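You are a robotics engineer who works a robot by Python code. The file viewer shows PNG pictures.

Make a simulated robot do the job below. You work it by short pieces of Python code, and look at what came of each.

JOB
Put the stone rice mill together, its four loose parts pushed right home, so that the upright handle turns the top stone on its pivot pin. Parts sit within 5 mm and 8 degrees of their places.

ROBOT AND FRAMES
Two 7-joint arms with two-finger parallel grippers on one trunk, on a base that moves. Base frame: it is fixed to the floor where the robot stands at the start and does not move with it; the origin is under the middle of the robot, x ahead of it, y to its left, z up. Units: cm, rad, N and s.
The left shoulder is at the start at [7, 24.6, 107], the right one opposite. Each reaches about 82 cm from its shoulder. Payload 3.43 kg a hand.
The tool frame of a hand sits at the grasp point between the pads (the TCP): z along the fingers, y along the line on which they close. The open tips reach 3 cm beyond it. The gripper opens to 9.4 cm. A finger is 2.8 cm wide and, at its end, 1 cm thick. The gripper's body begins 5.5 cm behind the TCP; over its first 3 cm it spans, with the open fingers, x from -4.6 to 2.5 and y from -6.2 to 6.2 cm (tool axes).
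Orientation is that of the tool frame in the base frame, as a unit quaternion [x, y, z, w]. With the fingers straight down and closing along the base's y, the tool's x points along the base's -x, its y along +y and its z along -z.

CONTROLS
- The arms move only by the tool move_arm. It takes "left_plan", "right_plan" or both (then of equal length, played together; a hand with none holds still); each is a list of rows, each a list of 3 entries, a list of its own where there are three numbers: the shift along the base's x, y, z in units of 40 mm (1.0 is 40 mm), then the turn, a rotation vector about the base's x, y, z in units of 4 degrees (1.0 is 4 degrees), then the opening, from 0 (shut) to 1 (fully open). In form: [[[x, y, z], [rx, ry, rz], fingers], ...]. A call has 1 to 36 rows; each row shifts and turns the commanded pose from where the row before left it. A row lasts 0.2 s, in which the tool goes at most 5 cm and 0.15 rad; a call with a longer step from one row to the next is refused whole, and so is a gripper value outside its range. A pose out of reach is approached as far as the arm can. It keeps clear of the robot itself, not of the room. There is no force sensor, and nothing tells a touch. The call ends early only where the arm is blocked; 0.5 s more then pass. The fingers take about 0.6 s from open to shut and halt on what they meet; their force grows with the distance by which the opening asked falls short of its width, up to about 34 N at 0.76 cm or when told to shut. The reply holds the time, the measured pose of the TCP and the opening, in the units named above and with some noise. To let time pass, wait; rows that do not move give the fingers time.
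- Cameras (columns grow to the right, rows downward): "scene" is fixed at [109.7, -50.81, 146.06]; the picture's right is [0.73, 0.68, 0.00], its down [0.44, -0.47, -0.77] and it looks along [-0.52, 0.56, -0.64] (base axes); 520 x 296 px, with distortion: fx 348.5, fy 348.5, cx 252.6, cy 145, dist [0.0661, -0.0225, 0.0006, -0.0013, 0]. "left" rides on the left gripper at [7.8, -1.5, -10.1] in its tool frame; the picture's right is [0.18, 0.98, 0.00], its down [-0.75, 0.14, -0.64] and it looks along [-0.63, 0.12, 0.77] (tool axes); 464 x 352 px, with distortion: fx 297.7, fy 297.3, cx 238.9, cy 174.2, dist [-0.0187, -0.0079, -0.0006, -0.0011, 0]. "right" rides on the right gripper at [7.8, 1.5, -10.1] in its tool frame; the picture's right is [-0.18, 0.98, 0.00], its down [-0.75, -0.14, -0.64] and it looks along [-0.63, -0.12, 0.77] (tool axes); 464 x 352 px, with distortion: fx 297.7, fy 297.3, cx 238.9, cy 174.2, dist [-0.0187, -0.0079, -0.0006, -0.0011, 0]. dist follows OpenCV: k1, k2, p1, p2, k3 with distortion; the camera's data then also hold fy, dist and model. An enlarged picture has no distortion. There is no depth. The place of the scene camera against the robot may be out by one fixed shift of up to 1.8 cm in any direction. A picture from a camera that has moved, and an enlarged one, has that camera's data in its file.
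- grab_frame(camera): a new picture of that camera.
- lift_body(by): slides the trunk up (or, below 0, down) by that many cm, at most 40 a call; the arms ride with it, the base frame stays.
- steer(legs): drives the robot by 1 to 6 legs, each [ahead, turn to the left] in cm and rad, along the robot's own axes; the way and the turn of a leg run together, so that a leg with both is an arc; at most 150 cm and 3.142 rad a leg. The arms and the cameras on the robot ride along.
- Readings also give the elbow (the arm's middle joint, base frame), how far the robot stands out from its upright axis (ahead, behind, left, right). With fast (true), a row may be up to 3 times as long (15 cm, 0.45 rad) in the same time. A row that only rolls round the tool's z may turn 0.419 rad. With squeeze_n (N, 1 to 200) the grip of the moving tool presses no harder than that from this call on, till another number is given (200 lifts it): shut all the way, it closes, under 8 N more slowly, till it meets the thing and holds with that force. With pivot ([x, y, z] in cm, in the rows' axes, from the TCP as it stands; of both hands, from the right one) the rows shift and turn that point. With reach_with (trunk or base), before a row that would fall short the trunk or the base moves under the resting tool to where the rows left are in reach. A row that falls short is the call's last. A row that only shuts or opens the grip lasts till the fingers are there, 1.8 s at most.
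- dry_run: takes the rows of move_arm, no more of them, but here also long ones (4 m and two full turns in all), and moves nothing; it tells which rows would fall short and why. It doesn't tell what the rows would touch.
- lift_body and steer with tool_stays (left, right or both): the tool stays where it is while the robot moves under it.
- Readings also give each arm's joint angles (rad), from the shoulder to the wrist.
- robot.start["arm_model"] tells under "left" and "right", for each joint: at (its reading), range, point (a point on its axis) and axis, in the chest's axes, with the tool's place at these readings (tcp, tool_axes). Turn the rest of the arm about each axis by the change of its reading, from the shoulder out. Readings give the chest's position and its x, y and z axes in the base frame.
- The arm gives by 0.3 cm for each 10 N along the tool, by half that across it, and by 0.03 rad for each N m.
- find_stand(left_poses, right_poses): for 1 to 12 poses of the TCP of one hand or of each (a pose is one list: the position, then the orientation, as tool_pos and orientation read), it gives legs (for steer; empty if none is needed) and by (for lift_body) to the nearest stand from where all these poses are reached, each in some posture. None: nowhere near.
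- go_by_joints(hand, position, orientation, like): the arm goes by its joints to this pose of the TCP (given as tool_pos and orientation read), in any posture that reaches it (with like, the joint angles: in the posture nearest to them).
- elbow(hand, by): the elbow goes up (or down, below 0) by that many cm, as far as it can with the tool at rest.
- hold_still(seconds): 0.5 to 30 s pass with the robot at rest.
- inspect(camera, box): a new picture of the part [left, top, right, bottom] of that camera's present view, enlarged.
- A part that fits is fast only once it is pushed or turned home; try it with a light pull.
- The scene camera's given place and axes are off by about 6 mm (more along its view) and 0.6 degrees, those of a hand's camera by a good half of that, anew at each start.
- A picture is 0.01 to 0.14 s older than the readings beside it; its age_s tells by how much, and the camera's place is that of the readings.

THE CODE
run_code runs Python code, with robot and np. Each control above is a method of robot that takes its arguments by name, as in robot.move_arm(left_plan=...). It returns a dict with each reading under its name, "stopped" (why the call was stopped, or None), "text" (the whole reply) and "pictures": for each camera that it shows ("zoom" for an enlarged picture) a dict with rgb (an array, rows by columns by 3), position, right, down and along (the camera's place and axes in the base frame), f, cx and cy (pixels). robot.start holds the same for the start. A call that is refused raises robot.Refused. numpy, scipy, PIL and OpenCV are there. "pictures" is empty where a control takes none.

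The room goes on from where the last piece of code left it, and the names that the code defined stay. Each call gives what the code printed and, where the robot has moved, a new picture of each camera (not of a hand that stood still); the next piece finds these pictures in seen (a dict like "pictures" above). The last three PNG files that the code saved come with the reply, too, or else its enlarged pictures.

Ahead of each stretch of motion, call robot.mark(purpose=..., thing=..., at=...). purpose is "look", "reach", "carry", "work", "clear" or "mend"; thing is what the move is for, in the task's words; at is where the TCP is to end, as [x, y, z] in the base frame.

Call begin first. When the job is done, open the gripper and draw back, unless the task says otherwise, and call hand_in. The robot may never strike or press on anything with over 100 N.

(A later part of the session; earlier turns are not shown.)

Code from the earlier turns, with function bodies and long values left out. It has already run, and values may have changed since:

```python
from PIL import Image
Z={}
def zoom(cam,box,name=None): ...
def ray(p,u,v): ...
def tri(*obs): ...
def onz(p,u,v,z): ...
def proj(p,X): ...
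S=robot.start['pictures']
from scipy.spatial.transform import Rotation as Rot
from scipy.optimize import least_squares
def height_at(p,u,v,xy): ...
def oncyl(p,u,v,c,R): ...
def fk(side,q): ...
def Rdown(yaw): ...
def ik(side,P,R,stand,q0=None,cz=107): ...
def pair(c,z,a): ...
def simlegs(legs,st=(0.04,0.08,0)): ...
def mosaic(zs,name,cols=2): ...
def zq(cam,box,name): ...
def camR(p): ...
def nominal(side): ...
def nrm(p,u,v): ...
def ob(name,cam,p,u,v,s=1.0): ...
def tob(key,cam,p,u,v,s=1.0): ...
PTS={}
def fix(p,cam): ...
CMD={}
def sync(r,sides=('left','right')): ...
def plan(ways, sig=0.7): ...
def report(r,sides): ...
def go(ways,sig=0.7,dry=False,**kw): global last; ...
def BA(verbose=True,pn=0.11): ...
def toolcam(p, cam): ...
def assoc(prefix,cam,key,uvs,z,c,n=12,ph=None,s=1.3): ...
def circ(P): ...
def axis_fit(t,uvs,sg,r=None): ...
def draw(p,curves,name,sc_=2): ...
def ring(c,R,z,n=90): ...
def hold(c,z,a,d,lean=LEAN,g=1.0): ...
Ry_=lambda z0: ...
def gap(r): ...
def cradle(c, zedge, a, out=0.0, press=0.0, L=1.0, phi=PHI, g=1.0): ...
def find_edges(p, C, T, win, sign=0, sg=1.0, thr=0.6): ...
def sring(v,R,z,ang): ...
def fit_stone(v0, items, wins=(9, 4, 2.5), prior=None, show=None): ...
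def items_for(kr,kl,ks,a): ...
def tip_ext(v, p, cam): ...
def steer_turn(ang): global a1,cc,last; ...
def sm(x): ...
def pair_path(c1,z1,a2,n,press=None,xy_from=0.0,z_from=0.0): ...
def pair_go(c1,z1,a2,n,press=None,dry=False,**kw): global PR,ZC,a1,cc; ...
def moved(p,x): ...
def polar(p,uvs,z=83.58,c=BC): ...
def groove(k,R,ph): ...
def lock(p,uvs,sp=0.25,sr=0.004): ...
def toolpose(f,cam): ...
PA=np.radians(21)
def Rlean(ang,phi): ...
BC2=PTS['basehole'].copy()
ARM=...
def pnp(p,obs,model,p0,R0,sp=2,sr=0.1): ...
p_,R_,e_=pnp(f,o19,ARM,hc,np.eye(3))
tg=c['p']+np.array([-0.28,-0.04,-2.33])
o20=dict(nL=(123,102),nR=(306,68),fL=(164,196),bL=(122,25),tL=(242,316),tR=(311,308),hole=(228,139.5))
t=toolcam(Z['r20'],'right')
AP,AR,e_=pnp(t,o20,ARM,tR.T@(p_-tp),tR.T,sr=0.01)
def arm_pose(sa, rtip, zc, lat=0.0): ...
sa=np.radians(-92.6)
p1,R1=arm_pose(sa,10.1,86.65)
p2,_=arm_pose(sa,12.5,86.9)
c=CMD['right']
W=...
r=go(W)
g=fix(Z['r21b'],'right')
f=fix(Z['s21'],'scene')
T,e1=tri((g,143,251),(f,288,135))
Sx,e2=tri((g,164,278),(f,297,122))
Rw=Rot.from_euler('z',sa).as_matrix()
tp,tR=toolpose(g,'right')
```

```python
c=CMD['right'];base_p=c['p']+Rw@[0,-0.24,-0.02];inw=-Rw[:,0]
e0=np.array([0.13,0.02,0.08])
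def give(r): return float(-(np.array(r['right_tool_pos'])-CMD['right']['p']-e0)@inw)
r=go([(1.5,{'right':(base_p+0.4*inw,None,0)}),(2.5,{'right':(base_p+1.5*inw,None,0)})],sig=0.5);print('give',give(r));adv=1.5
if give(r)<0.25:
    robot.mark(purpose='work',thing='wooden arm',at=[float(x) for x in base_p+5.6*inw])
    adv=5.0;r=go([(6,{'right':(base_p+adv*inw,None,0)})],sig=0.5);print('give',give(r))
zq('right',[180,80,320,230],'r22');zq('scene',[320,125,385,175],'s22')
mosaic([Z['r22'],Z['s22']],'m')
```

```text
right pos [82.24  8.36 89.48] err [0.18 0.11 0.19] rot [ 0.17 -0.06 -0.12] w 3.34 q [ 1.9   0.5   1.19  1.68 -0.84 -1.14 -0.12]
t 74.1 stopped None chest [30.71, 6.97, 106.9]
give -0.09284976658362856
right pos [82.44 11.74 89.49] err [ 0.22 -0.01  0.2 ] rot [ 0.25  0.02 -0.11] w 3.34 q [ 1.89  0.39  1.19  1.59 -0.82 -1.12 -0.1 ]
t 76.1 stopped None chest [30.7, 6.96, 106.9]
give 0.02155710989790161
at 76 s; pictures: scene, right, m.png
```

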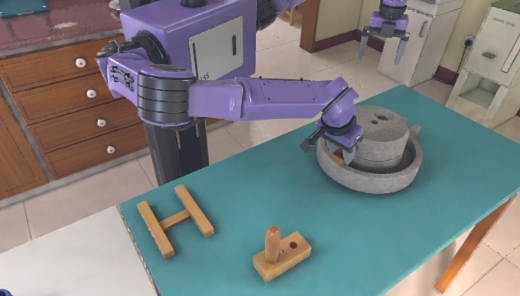

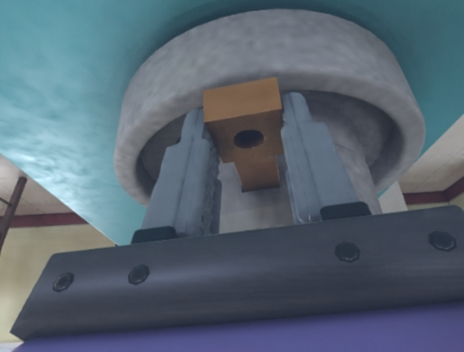

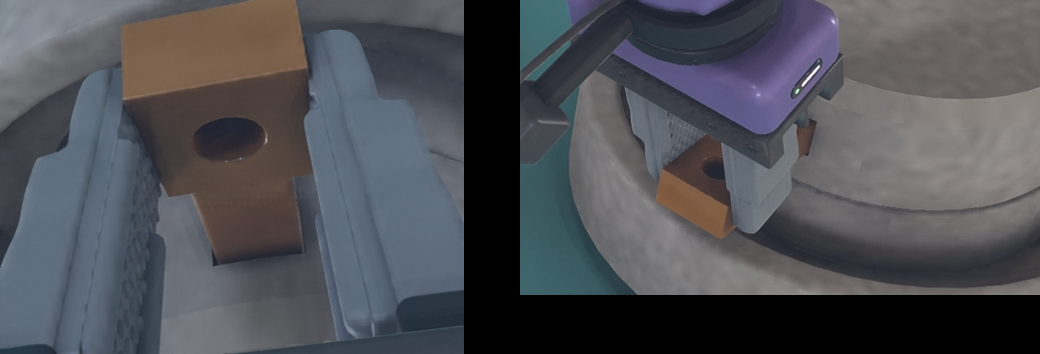

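```python
e0=np.array([0.2,0.04,0.18])
while adv<8.9:
    adv+=0.55
    r=go([(1.5,{'right':(base_p+adv*inw,None,0)})],sig=0);gv=give(r);print('adv',round(adv,2),'give',round(gv,2))
    if gv>0.3 or r['stopped']: break
zq('right',[180,80,320,230],'r23');zq('scene',[320,125,385,175],'s23')
mosaic([Z['r22'],Z['r23'],Z['s22'],Z['s23']],'m')
```

```text
right pos [82.44 12.27 89.34] err [ 0.2  -0.03  0.05] rot [ 0.25  0.02 -0.11] w 3.34 q [ 1.89  0.37  1.19  1.58 -0.81 -1.12 -0.1 ]
t 76.7 stopped None chest [30.7, 6.96, 106.9]
adv 5.55 give 0.07
right pos [82.48 12.31 89.39] err [ 0.21 -0.53  0.1 ] rot [-0.24  0.15  0.16] w 3.34 q [ 1.89  0.36  1.19  1.56 -0.81 -1.14 -0.1 ]
t 77.7 stopped None chest [30.77, 6.67, 106.94]
adv 6.1 give 0.57
at 78 s; pictures: scene, right, m.png
```

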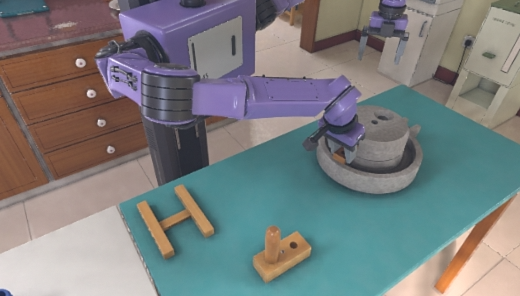

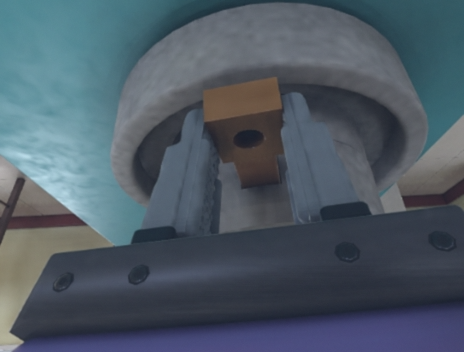

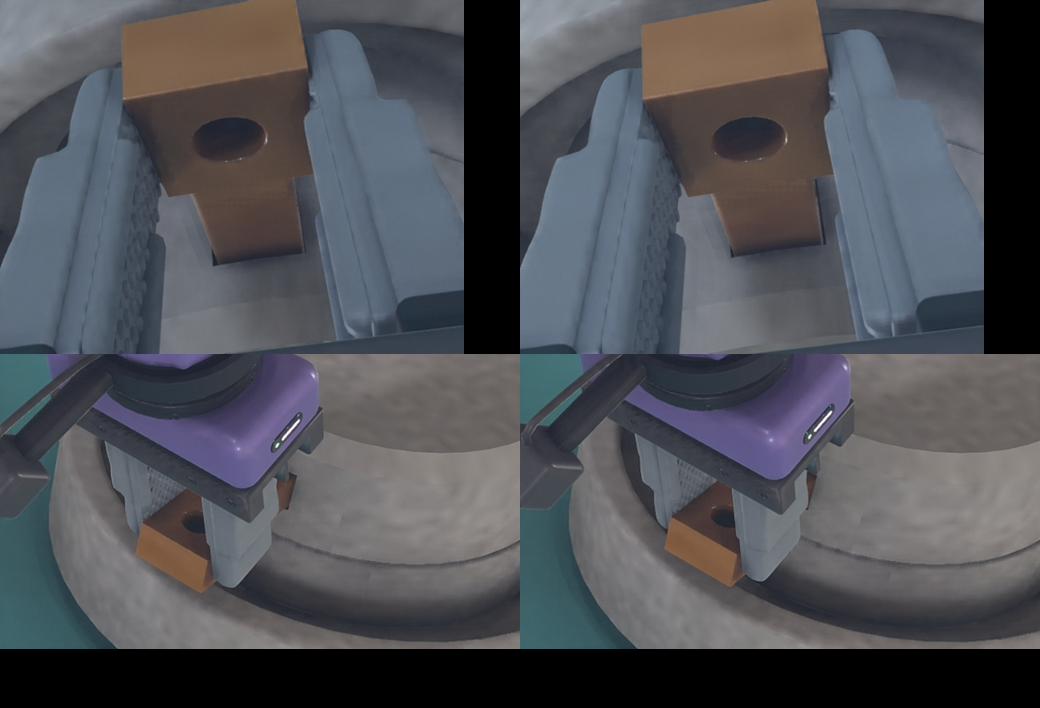

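```python
adv=6.6
r=go([(2,{'right':(base_p+adv*inw,None,0)})],sig=0);print('give',round(give(r),2))
zq('right',[180,80,320,230],'r24');zq('scene',[320,125,385,175],'s24')
mosaic([Z['r23'],Z['r24'],Z['s23'],Z['s24']],'m')
```

```text
right pos [82.4  12.63 89.32] err [ 0.11 -0.71  0.03] rot [-0.65  0.22  0.26] w 3.34 q [ 1.89  0.34  1.19  1.55 -0.8  -1.14 -0.1 ]
t 78.7 stopped None chest [30.75, 6.63, 106.96]
give 0.76
at 79 s; pictures: scene, m.png
```

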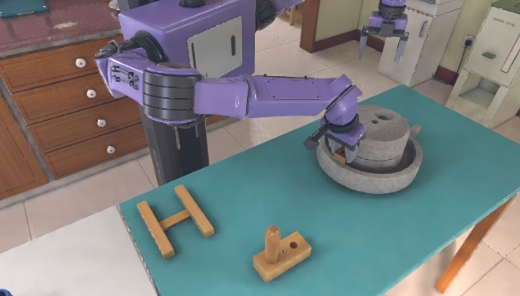

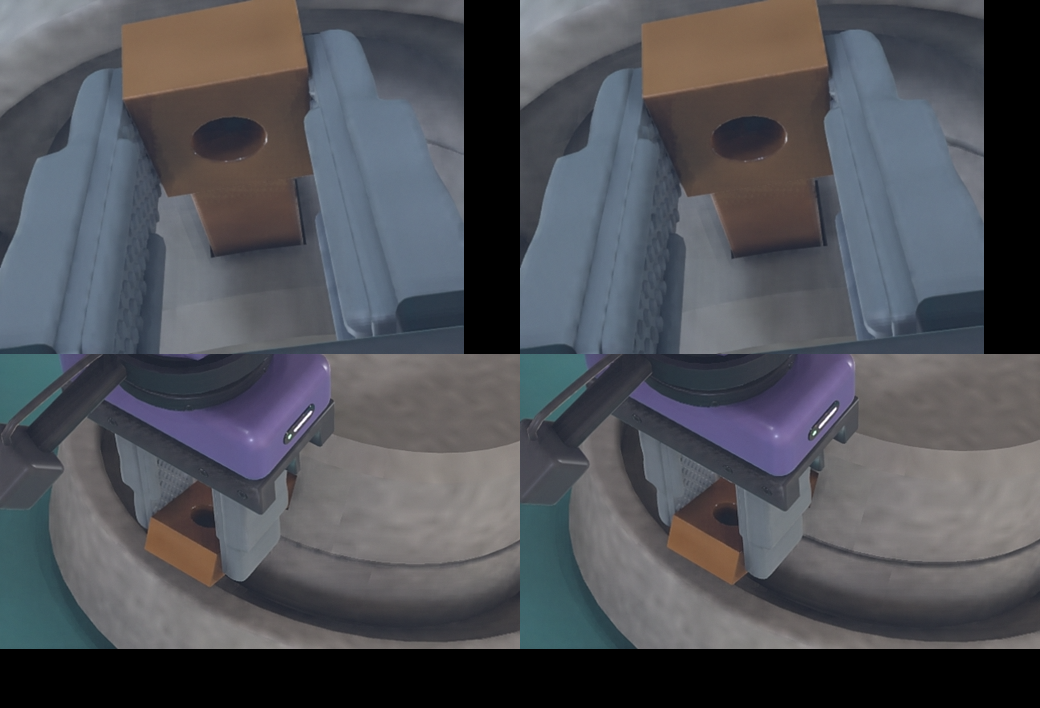

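```python
robot.mark(purpose='clear',thing='wooden arm',at=[82.3,11,94])
pb=base_p+6.05*inw
r=robot.move_arm(right_plan=[[[float(x) for x in (pb-CMD['right']['p'])/4],[0,0,0],0.0],[[0,0,0],[0,0,0],0.62]]);CMD['right']['p']=pb;CMD['right']['g']=0.62;report(r,['right'])
zq('right',[180,60,320,230],'r25')
ht=PTS['htop'];Rh=Rlean(sa,PA);print(np.degrees(Rot.from_matrix(Rh@CMD['right']['R'].T).as_rotvec()))
# pad centre 1 cm below the TCP along the fingers, on the handle's axis at z=86
ph=np.r_[ht[:2],86.0]-1.0*Rh[:,2]-[0.15,0.03,0.08];print(ph)
W=[(2,{'right':(pb+[0,-1.0,4.5],None,0.62)}),(7,{'right':(ph+[-0.3,2.5,8.0],Rh,0.66)}),(2,{'right':(ph+[0,0,4.3],Rh,0.66)})]
go(W,dry=True)
robot.mark(purpose='reach',thing='upright handle',at=[float(x) for x in ph])
r=go(W)
zq('right',[170,0,330,190],'r26');zq('scene',[235,205,325,285],'s26');zq('scene',[325,100,420,180],'s26_mill')
mosaic([Z['r25'],Z['r26'],Z['s26'],Z['s26_mill']],'m')
```

```text
right pos [82.29 12.94 89.32] err [0.02 0.15 0.03] rot [ 0.18  0.13 -0.25] w 5.85 q [ 1.87  0.36  1.2   1.57 -0.83 -1.13 -0.08]
t 79.7 stopped None chest [30.75, 6.99, 107.08]
[-0.59  0.38  0.82]
[ 85.47 -18.21  86.85]
15 rows every row is in reach
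right pos [ 85.66 -18.24  91.27] err [ 0.19 -0.03  0.12] rot [ 0.03  0.02 -0.2 ] w 6.14 q [ 1.95  1.09  1.15  1.65 -0.66 -1.51 -0.56]
t 83.0 stopped None chest [30.85, 6.97, 106.88]
at 83 s; pictures: scene, right, m.png
```

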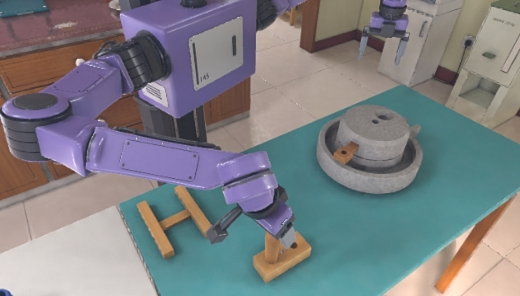

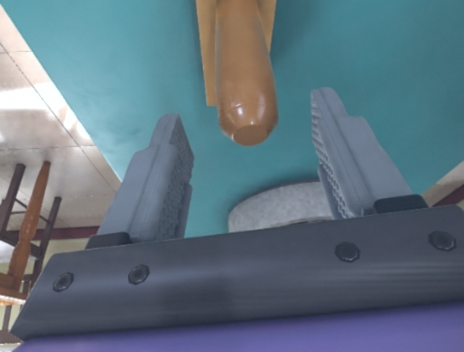

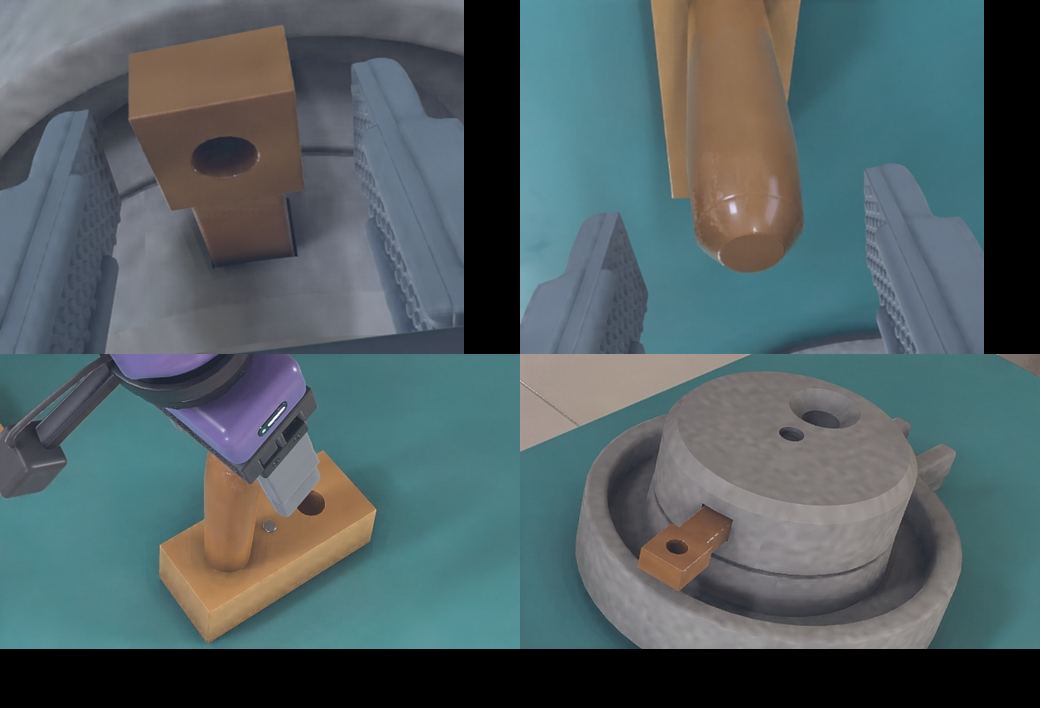

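```python
g=fix(Z['r26'],'right');tp,tR=toolpose(g,'right');hx=onz(g,231,250,ht[2]);print(hx,tp,ht)
print('hole',tri((fix(Z['r25'],'right'),225,157),(fix(Z['s26_mill'],'scene'),157,193)))
off=np.array([0.16,0.0,0.1])
hxy=0.5*(hx[:2]-(tp-CMD['right']['p'])[:2])+0.5*(ht[:2]-off[:2]);print(hxy)
PH=np.radians(10);Rh=Rlean(sa,PH);ph=np.r_[hxy,86.0-off[2]]-0.8*Rh[:,2];print(ph)
r=go([(3.5,{'right':(ph,Rh,0.5)})],sig=0.6)
r=robot.move_arm(right_plan=[[[0,0,0],[0,0,0],0.0]]);CMD['right']['g']=0.0;last=r;report(r,['right'])
zq('right',[170,20,330,230],'r27');zq('scene',[235,205,325,285],'s27')
mosaic([Z['r27'],Z['s27']],'m')
```

```text
[ 85.67 -17.39  89.44] [ 85.74 -18.01  91.44] [ 85.64 -17.82  89.44]
hole (array([82.65, 13.34, 87.55]), [0.09, 0.09])
[ 85.44 -17.71]
[ 85.44 -17.84  86.69]
right pos [ 85.71 -17.69  86.7 ] err [0.27 0.15 0.01] rot [ 0.23  0.09 -0.32] w 4.77 q [ 1.94  0.99  1.06  1.67 -0.82 -1.48 -0.46]
t 84.9 stopped None chest [30.86, 6.97, 106.88]
right pos [ 85.68 -17.73  86.7 ] err [0.24 0.11 0.01] rot [ 0.23  0.09 -0.32] w 2.94 q [ 1.94  0.99  1.06  1.67 -0.82 -1.48 -0.46]
t 85.5 stopped None chest [30.85, 6.98, 106.88]
at 86 s; pictures: scene, right, m.png
```

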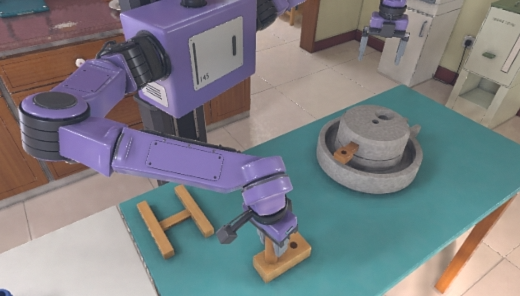

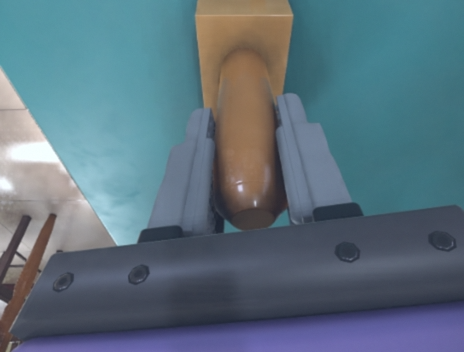

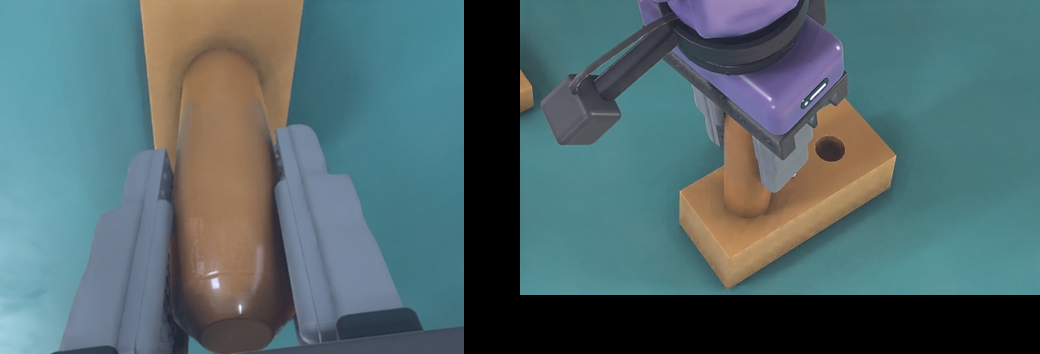

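```python
c=CMD['right'];p0=c['p'].copy();pq=np.array([82.5,13.2,98.9])
W=[(2.5,{'right':(p0+[0,0,5.5],None,0)}),(3,{'right':(p0+[-0.7,6,12],None,0)}),(6,{'right':(pq+[0.1,-1.5,1.2],None,0)}),(1,{'right':(pq,None,0)})]
go(W,dry=True)
robot.mark(purpose='carry',thing='upright handle',at=[82.7,13.3,95.0])
r=go(W)
zq('right',[190,5,290,85],'r28');zq('scene',[315,110,380,170],'s28');zq('right',[170,20,330,230],'r28b')
mosaic([Z['r28'],Z['s28'],Z['r28b']],'m')
```

```text
17 rows every row is in reach
right pos [82.82 13.31 99.01] err [0.32 0.11 0.11] rot [ 0.23  0.09 -0.32] w 2.94 q [ 2.06  0.2   1.23  1.36 -0.52 -1.55  0.03]
t 89.1 stopped None chest [30.74, 6.86, 107.03]
at 89 s; pictures: scene, right, m.png
```

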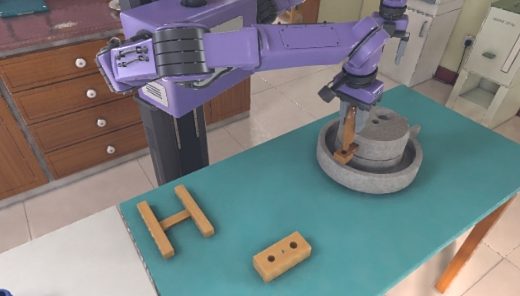

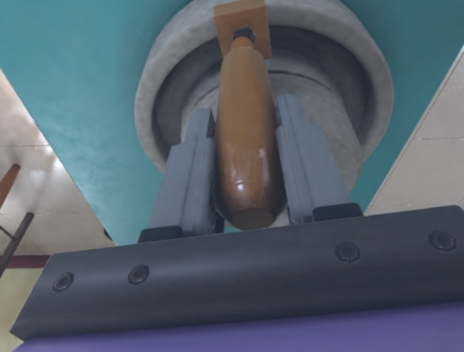

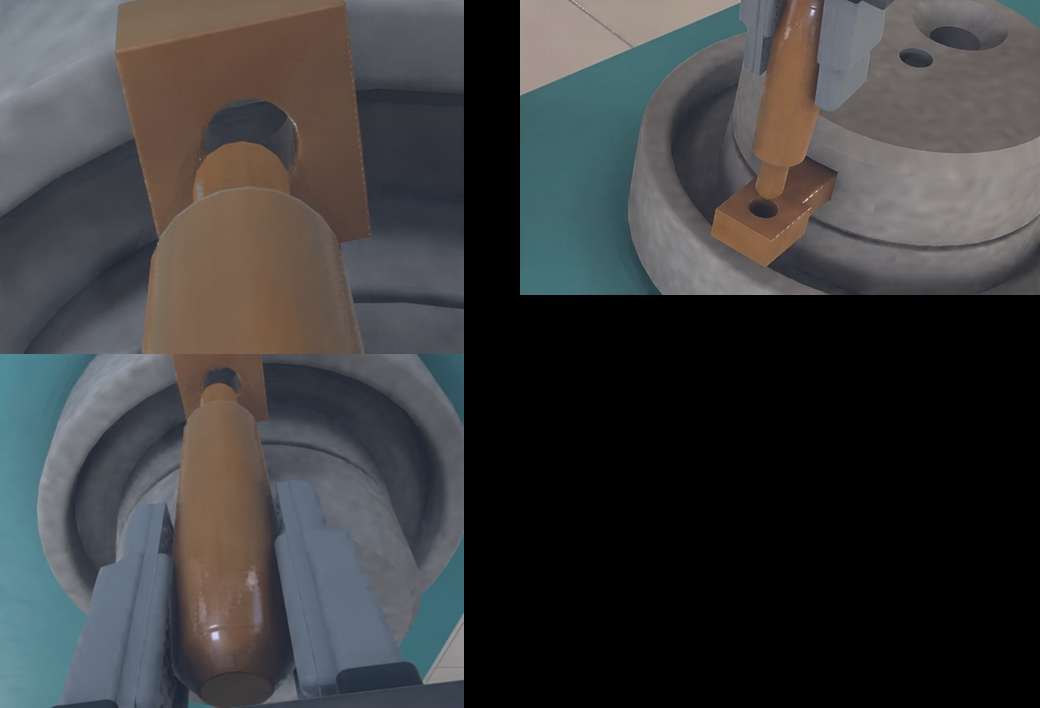

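```python
zq('scene',[333,133,360,163],'s28c');Image.fromarray(Z['s28c']['rgb']).save('a.png')
g=fix(Z['r28'],'right');f=fix(Z['s28'],'scene')
Hh,eh=tri((g,250,142),(f,243.5,208));print('hole',Hh,eh,onz(g,250,142,Hh[2]),onz(f,243.5,208,Hh[2]))
print('hole fit',circ(np.array([onz(g,*uv,Hh[2]) for uv in [(202,140),(212,114),(245,99),(280,108),(298,140),(294,165)]])))
# handle axis from the silhouettes in both cameras
sil=[(g,193,195,0.72),(g,290,190,0.72),(f,237,181,0.72),(f,264,186,0.72),(f,235,153,1.2),(f,285,158,1.2),(g,150,270,1.2),(g,343,255,1.2)]
def fa(x):
    ax=np.array([x[2],x[3],1.]);o_=[]
    for p,u,v,rr in sil:
        o,d=ray(p,u,v);n=np.cross(d,ax);n/=np.linalg.norm(n);o_.append(abs((np.r_[x[:2],89.5]-o)@n)-(x[4] if rr<1 else x[5]))
    return np.r_[np.array(o_)/0.03,x[2:4]/0.01]
s=least_squares(fa,[82.8,13.3,0,0,0.72,1.2]);print('axis',s.x,np.degrees(s.x[2:4]),s.fun)
PX=s.x[:2]
print('peg end',height_at(f,249,190,PX),'shoulder',height_at(f,259.5,154,PX))
print('shoulder circle',[circ(np.array([onz(g,*uv,zz) for uv in [(160,240),(180,212),(210,194),(245,187),(285,193),(320,213),(337,235)]])) for zz in (91.3,91.55)])
```

```text
hole [82.67 13.38 87.46] [0.04, 0.04] [82.7  13.41 87.46] [82.65 13.34 87.46]
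hole fit (array([82.72, 13.49]), np.float64(0.7535562098865614))
axis [82.85 13.18  0.01  0.01  0.68  1.24] [0.81 0.43] [ 0.55  0.22  1.25 -2.03 -3.43  0.6   0.95  1.89  1.42  0.74]
peg end [82.8  13.16 88.89] shoulder [82.9  13.2  91.28]
shoulder circle [(array([82.91, 13.5 ]), np.float64(1.3357014539528012)), (array([82.89, 13.36]), np.float64(1.3257004057437038))]
at 89 s; pictures: a.png
```

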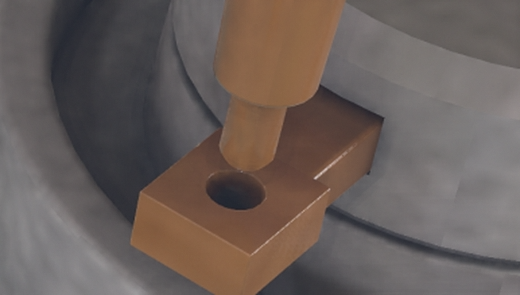

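```python
c=CMD['right'];px=c['p'][:2]+[-0.15,0.17]
r=go([(1.5,{'right':(np.r_[px,98.2],None,0)}),(2.5,{'right':(np.r_[px,96.8],None,0)})],sig=0.5)
gz=r['right_tool_pos'][2]-CMD['right']['p'][2]-0.08;print('give',round(gz,2))
if gz<0.3:
    robot.mark(purpose='work',thing='upright handle',at=[82.7,13.4,94.9])
    r=go([(5,{'right':(np.r_[px,94.5],None,0)})],sig=0.5)
    gz=r['right_tool_pos'][2]-CMD['right']['p'][2]-0.08;print('give',round(gz,2))
zq('right',[190,20,290,100],'r29');zq('scene',[328,128,368,170],'s29');zq('right',[170,20,330,230],'r29b')
mosaic([Z['r29'],Z['s29'],Z['r29b']],'m')
```

```text
right pos [82.57 13.42 96.83] err [0.22 0.05 0.03] rot [ 0.23  0.09 -0.32] w 2.94 q [ 2.04  0.2   1.21  1.39 -0.56 -1.5   0.02]
t 90.7 stopped None chest [30.74, 6.87, 107.03]
give -0.05
right pos [82.51 13.31 94.85] err [ 0.16 -0.06  0.35] rot [ 0.38 -0.24 -0.35] w 2.94 q [ 2.    0.21  1.21  1.41 -0.62 -1.46  0.02]
t 92.2 stopped None chest [30.64, 6.93, 107.0]
give 0.27
at 92 s; pictures: scene, right, m.png
```

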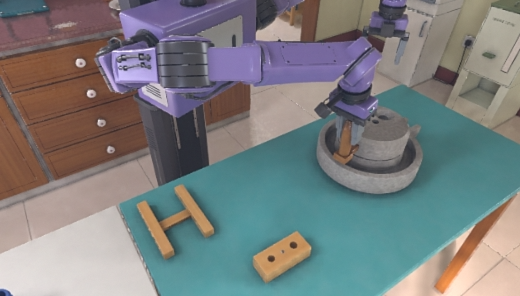

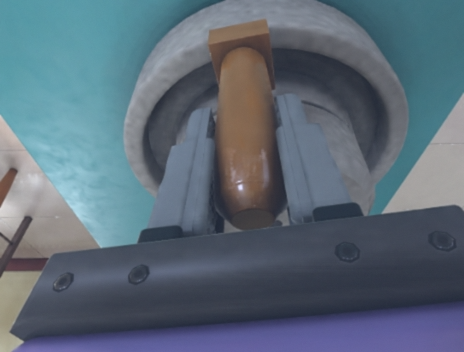

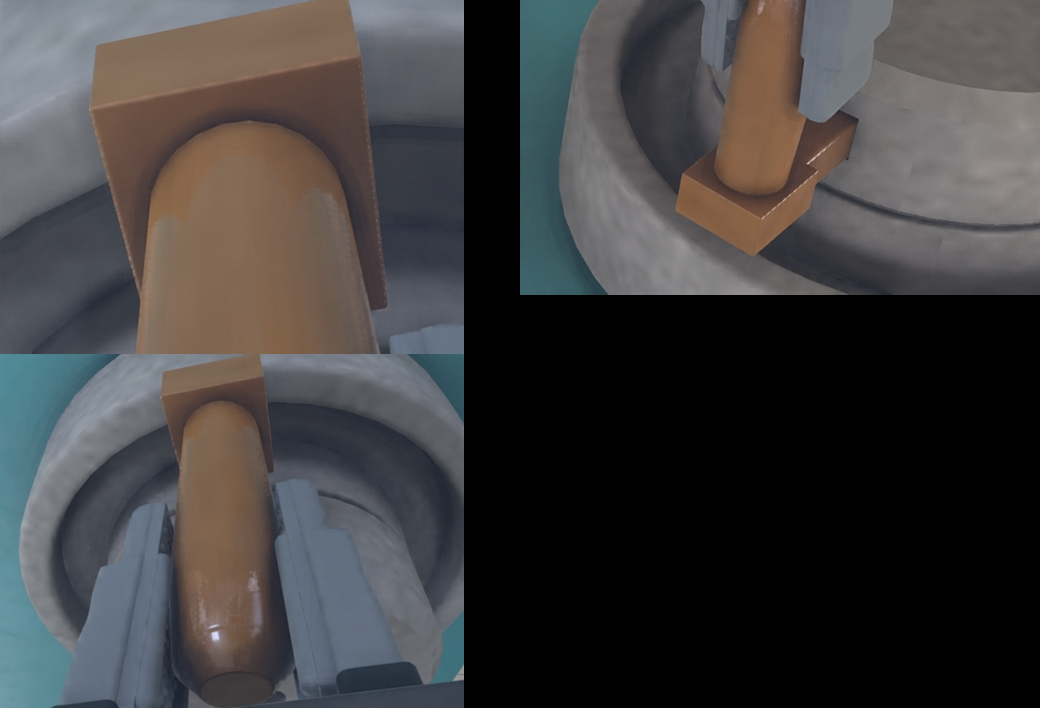

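```python
ctr=onz(fix(Z['s26_mill'],'scene'),271.5,80,BC2[2]+5.95);print('stone centre',ctr,BC2)
zq('scene',[325,95,420,180],'s29_mill')
r=go([(1.5,{'right':(np.r_[px,94.2],None,0)})],sig=0);print('give',round(r['right_tool_pos'][2]-94.2-0.08,2))
C0=np.array([83.15,27.25])-[0.2,0.06]   # the pin in commanded coordinates
def about(th_,z,bias):
    Rz=Rot.from_euler('z',th_).as_matrix();v=px-C0;v=v*(1-bias/np.linalg.norm(v))
    return {'right':(np.r_[C0+Rz[:2,:2]@v,z],Rz@Rh,0)}
TH=np.radians(-30)
W=[(1,about(0,94.75,0.1))]+[(1,about(TH*sm(i/10),94.75,0.12)) for i in range(1,11)]
go(W,sig=0,dry=True)
robot.mark(purpose='work',thing='upright handle',at=[float(x) for x in about(TH,94.8,0)['right'][0]])
r=go(W,sig=0)
zq('right',[170,20,330,230],'r30');zq('scene',[315,95,420,180],'s30_mill')
mosaic([Z['r29b'],Z['r30'],Z['s29_mill'],Z['s30_mill']],'m')
```

```text
stone centre [83.15 27.46 89.68] [83.18 27.21 83.73]
right pos [82.5  13.29 94.84] err [ 0.15 -0.08  0.64] rot [ 0.3  -0.32 -0.36] w 2.94 q [ 2.    0.21  1.21  1.41 -0.62 -1.46  0.02]
t 92.8 stopped None chest [30.61, 6.92, 106.99]
give 0.56
11 rows every row is in reach
right pos [76.09 15.35 94.96] err [ 0.51 -0.27  0.21] rot [-0.83 -1.32 -0.03] w 2.98 q [ 2.24  0.13  1.08  1.67 -0.65 -1.23  0.67]
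t 95.4 stopped None chest [30.8, 6.76, 107.06]
at 96 s; pictures: scene, right, m.png
```

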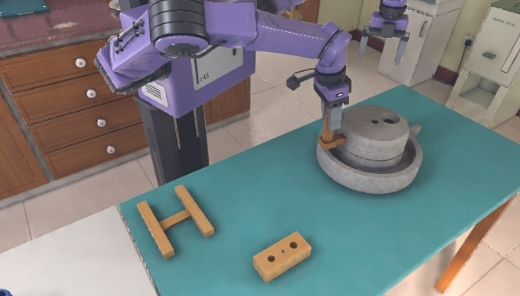

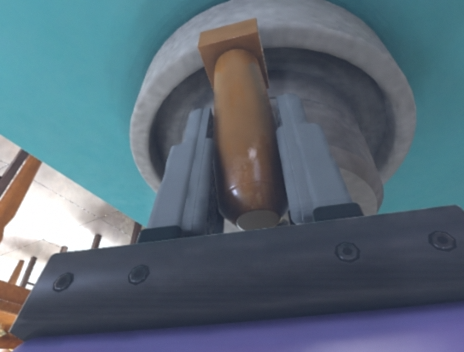

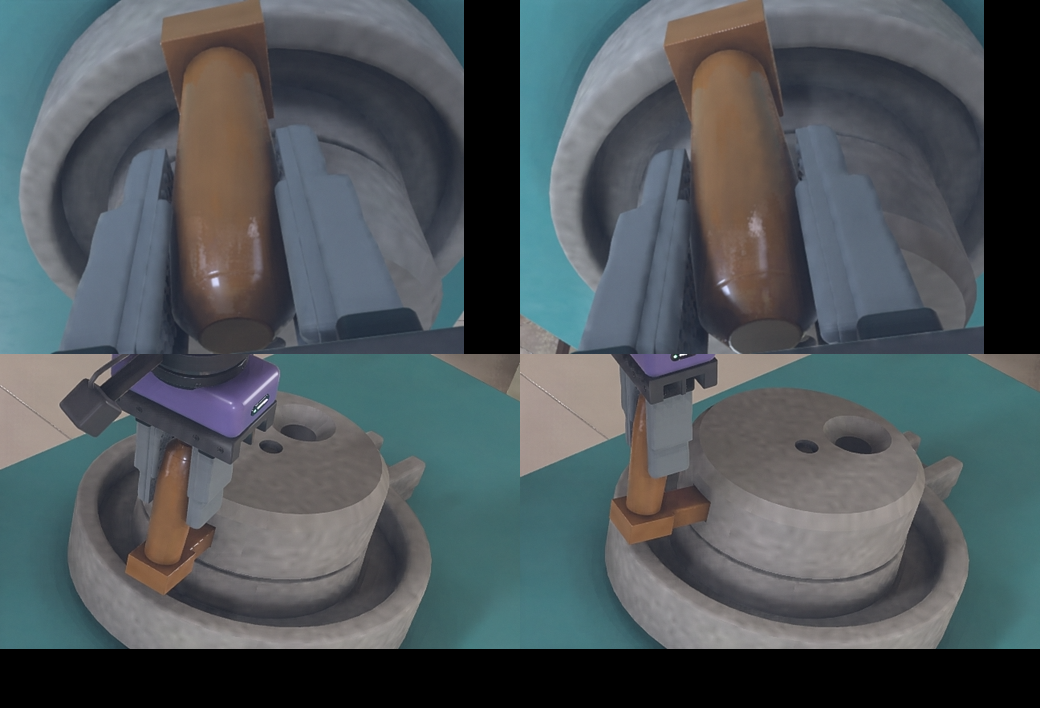

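```python
zq('scene',[308,125,358,163],'s30b');zq('scene',[355,104,405,136],'s30c')
mosaic([Z['s30b'],Z['s30c']],'m')
ZT=BC2[2]+5.95
for k,c_,f_ in [('s26_mill',(271.5,80),(305,54)),('s30_mill',(286.5,92.5),(337,80))]:
    f=fix(Z[k],'scene');a_=onz(f,*c_,ZT);b_=onz(f,*f_,ZT);print(k,a_,np.degrees(np.arctan2(*(b_-a_)[1::-1])),np.linalg.norm(b_-a_))
```

```text
s26_mill [83.15 27.46 89.68] 87.09530561490885 4.736084880996113
s30_mill [83.04 27.4  89.68] 63.70520992941621 4.740516849458503
at 96 s; pictures: m.png
```

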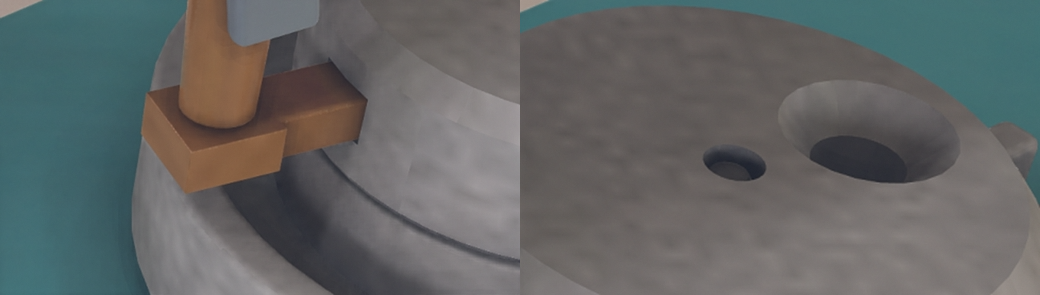

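```python
TH2=np.radians(-24.2)
r=go([(1,about(TH+0.3*(TH2-TH),94.72,0.12)),(1,about(TH+0.75*(TH2-TH),94.7,0.14)),(1,about(TH2,94.7,0.15))],sig=0)
zq('scene',[308,125,358,163],'s31b');zq('scene',[355,104,405,136],'s31c');zq('right',[170,20,330,230],'r31')
mosaic([Z['s31b'],Z['s31c'],Z['r29b'],Z['r31']],'m')
```

```text
right pos [76.6  15.17 94.86] err [-0.2   0.21  0.16] rot [-0.07  0.4  -0.  ] w 2.95 q [ 2.17  0.17  1.12  1.63 -0.64 -1.29  0.55]
t 96.6 stopped None chest [30.7, 6.97, 106.99]
at 97 s; pictures: scene, right, m.png
```

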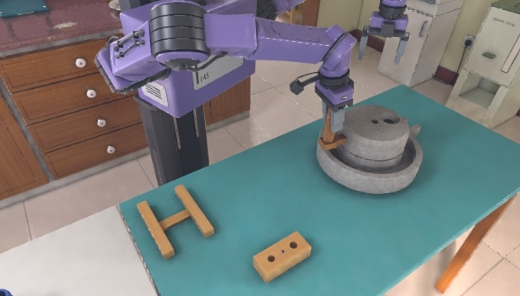

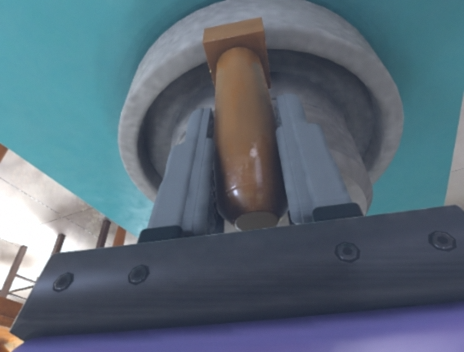

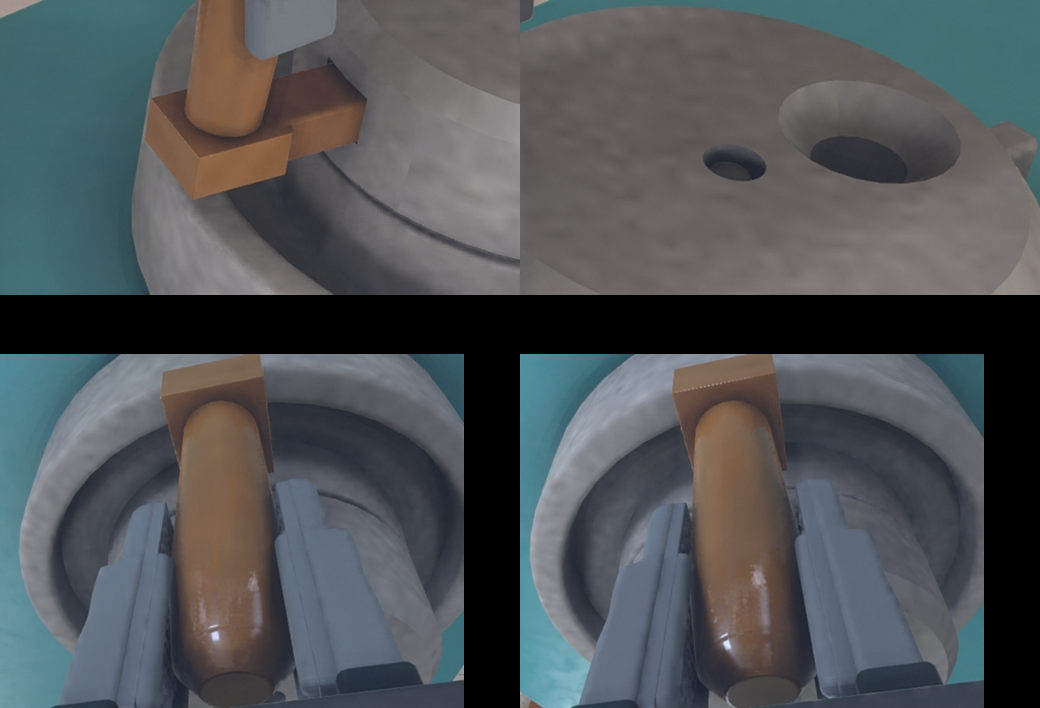

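```python
def stone_state(k,c_,f_):
    f=fix(Z[k],'scene');a_=onz(f,*c_,ZT);b_=onz(f,*f_,ZT);return a_,np.arctan2(*(b_-a_)[1::-1])+np.pi
ctr,sk=stone_state('s31c',(214.5,162),(349,131.5));print(ctr,np.degrees(sk)-360)
def arm_state(k,uvs,ctr,sk,z=87.45):
    f=fix(Z[k],'scene');Rs=Rot.from_euler('z',sk).as_matrix()
    P=np.array([Rs.T@(onz(f,*uv,z)-np.r_[ctr[:2],0]) for uv in uvs]);return P
print('now  ',arm_state('s31b',[(153,98),(199,156),(291,133)],ctr,sk))
print('before easing',arm_state('s30b',[(149,93),(193,151),(285,127)],ctr,sk))
f=fix(Z['s31b'],'scene');Rs=Rot.from_euler('z',sk).as_matrix()
print('socket',np.array([Rs.T@(oncyl(f,*uv,ctr,9.0)-np.r_[ctr[:2],0]) for uv in [(330,59),(367,99),(359,145)]]))
c0_,sk0=stone_state('s26_mill',(271.5,80),(305,54))
print('after pressing home',arm_state('s26_mill',[(122,195),(162,215),(190,196)],c0_,sk0))
```

```text
[83.04 27.42 89.68] -117.71850162818322
now   [[15.79 -1.13 87.45]
 [15.78  2.13 87.45]
 [12.27  2.08 87.45]]
before easing [[15.79 -1.42 87.45]
 [15.85  1.83 87.45]
 [12.3   1.73 87.45]]
socket [[ 8.94 -1.06 87.44]
 [ 8.9   1.33 87.46]
 [ 8.88  1.44 85.49]]
after pressing home [[16.05 -1.32 87.45]
 [15.78  1.74 87.45]
 [12.79  1.96 87.45]]
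at 97 s; pictures: none, as the robot has not moved
```

```python
c=CMD['right'];ro=np.array([np.cos(sk),np.sin(sk),0]);pe=c['p']+16*ro+[0,0,11]
W=[(2,{'right':(c['p']+0.8*ro+[0,0,2.0],None,0.9)}),(2,{'right':(c['p']+5*ro+[0,0,7.5],None,1.0)}),(3.5,{'right':(pe,None,1.0)})]
robot.mark(purpose='clear',thing='upright handle',at=[float(x) for x in pe])
r=robot.move_arm(right_plan=[[[0,0,0],[0,0,0],0.65]]);CMD['right']['g']=0.65
zq('right',[170,20,330,230],'r32')
go(W,dry=True)
r=go(W)
zq('scene',[300,90,430,200],'s33');zq('scene',[305,100,365,163],'s33b');zq('scene',[355,104,405,136],'s33c');zq('right',[160,60,340,220],'r33')
mosaic([Z['s33'],Z['s33b'],Z['r32'],Z['r33']],'m')
```

```text
12 rows every row is in reach
right pos [ 69.57   0.86 105.76] err [0.21 0.06 0.06] rot [ 0.24 -0.08 -0.13] w 9.24 q [ 2.54  0.7   1.13  2.08 -0.41 -1.54  0.58]
t 100.3 stopped None chest [30.84, 6.96, 106.83]
at 100 s; pictures: scene, right, m.png
```

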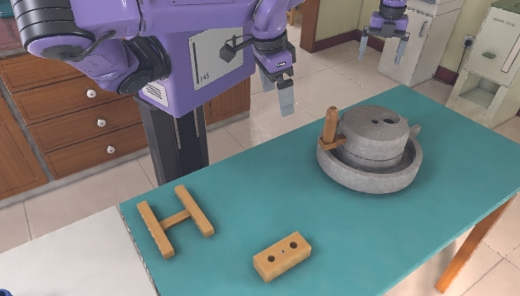

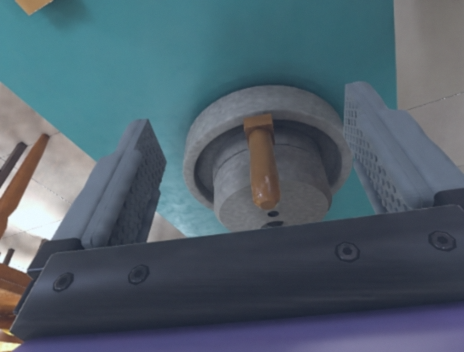

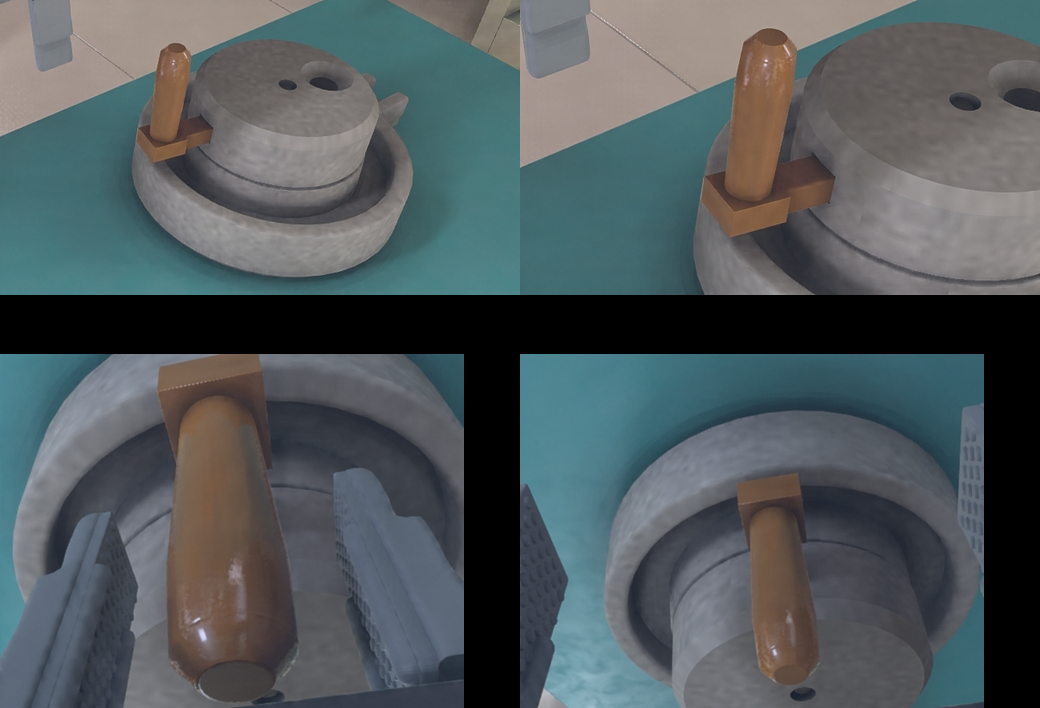

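```python
g=fix(Z['r33'],'right');f=fix(Z['s33b'],'scene')
top_,e1=tri((g,271,320),(f,251,37));hole_,e2=tri((g,283,339),(f,445,101))
cL,e3=tri((g,220,151),(f,213,209));cR,e4=tri((g,281,143),(f,184,177));cF,e5=tri((g,229,197),(f,269,196))
print('handle top',top_,e1,'eye',hole_,e2,'base',BC2)
print(cL,e3,cR,e4,cF,e5)
ax=(cL-cF)/np.linalg.norm(cL-cF);hcn=(cR+cF)/2
print('arm yaw',np.degrees(np.arctan2(ax[1],ax[0])),'socket yaw',np.degrees(sk)-360+1.1,'pitch',np.degrees(np.arcsin(ax[2])))
Rs=Rot.from_euler('z',sk+np.radians(1.1)).as_matrix()
print('head centre in stone frame',Rs.T@(hcn-hole_),'handle top - head',Rs.T@(top_-hcn),'tilt',np.degrees(np.arccos((top_-hcn)[2]/np.linalg.norm(top_-hcn))))
print('pin top',height_at(fix(Z['s33c'],'scene'),212,172,ctr))
d=np.abs(seen['scene']['rgb'].astype(int)-S['scene']['rgb']).sum(2)
zq('scene',[115,160,235,270],'top_end');zq('scene',[245,215,325,285],'rack_end')
mosaic([Z['top'],Z['top_end'],Z['s33c'],Z['rack_end']],'m')
```

```text
handle top [76.73 14.77 97.53] [0.07, 0.07] eye [83.06 27.35 89.79] [0.03, 0.03] base [83.18 27.21 83.73]
[77.43 12.65 87.45] [0.04, 0.04] [74.56 14.17 87.35] [0.16, 0.16] [79.08 15.73 87.47] [0.05, 0.05]
arm yaw -118.17859010995905 socket yaw -116.61850162818322 pitch -0.3279514964484558
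head centre in stone frame [13.88 -0.02 -2.38] handle top - head [ 0.2   0.   10.12] tilt 1.1392325727609385
pin top [83.05 27.42 89.32]
at 100 s; pictures: m.png
```

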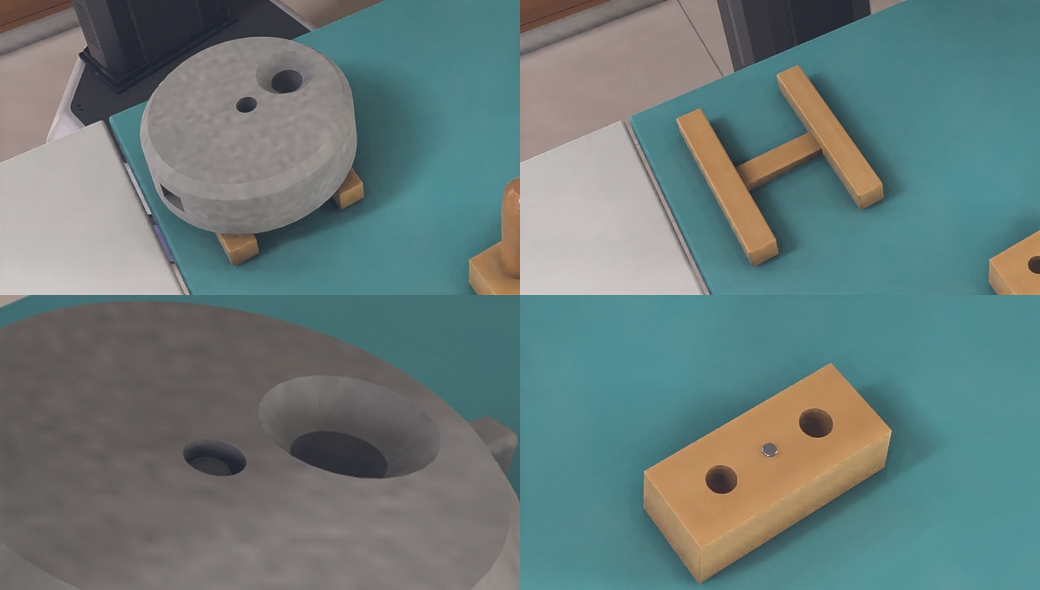

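Request:
hand_in()

```text
Handed in.
```

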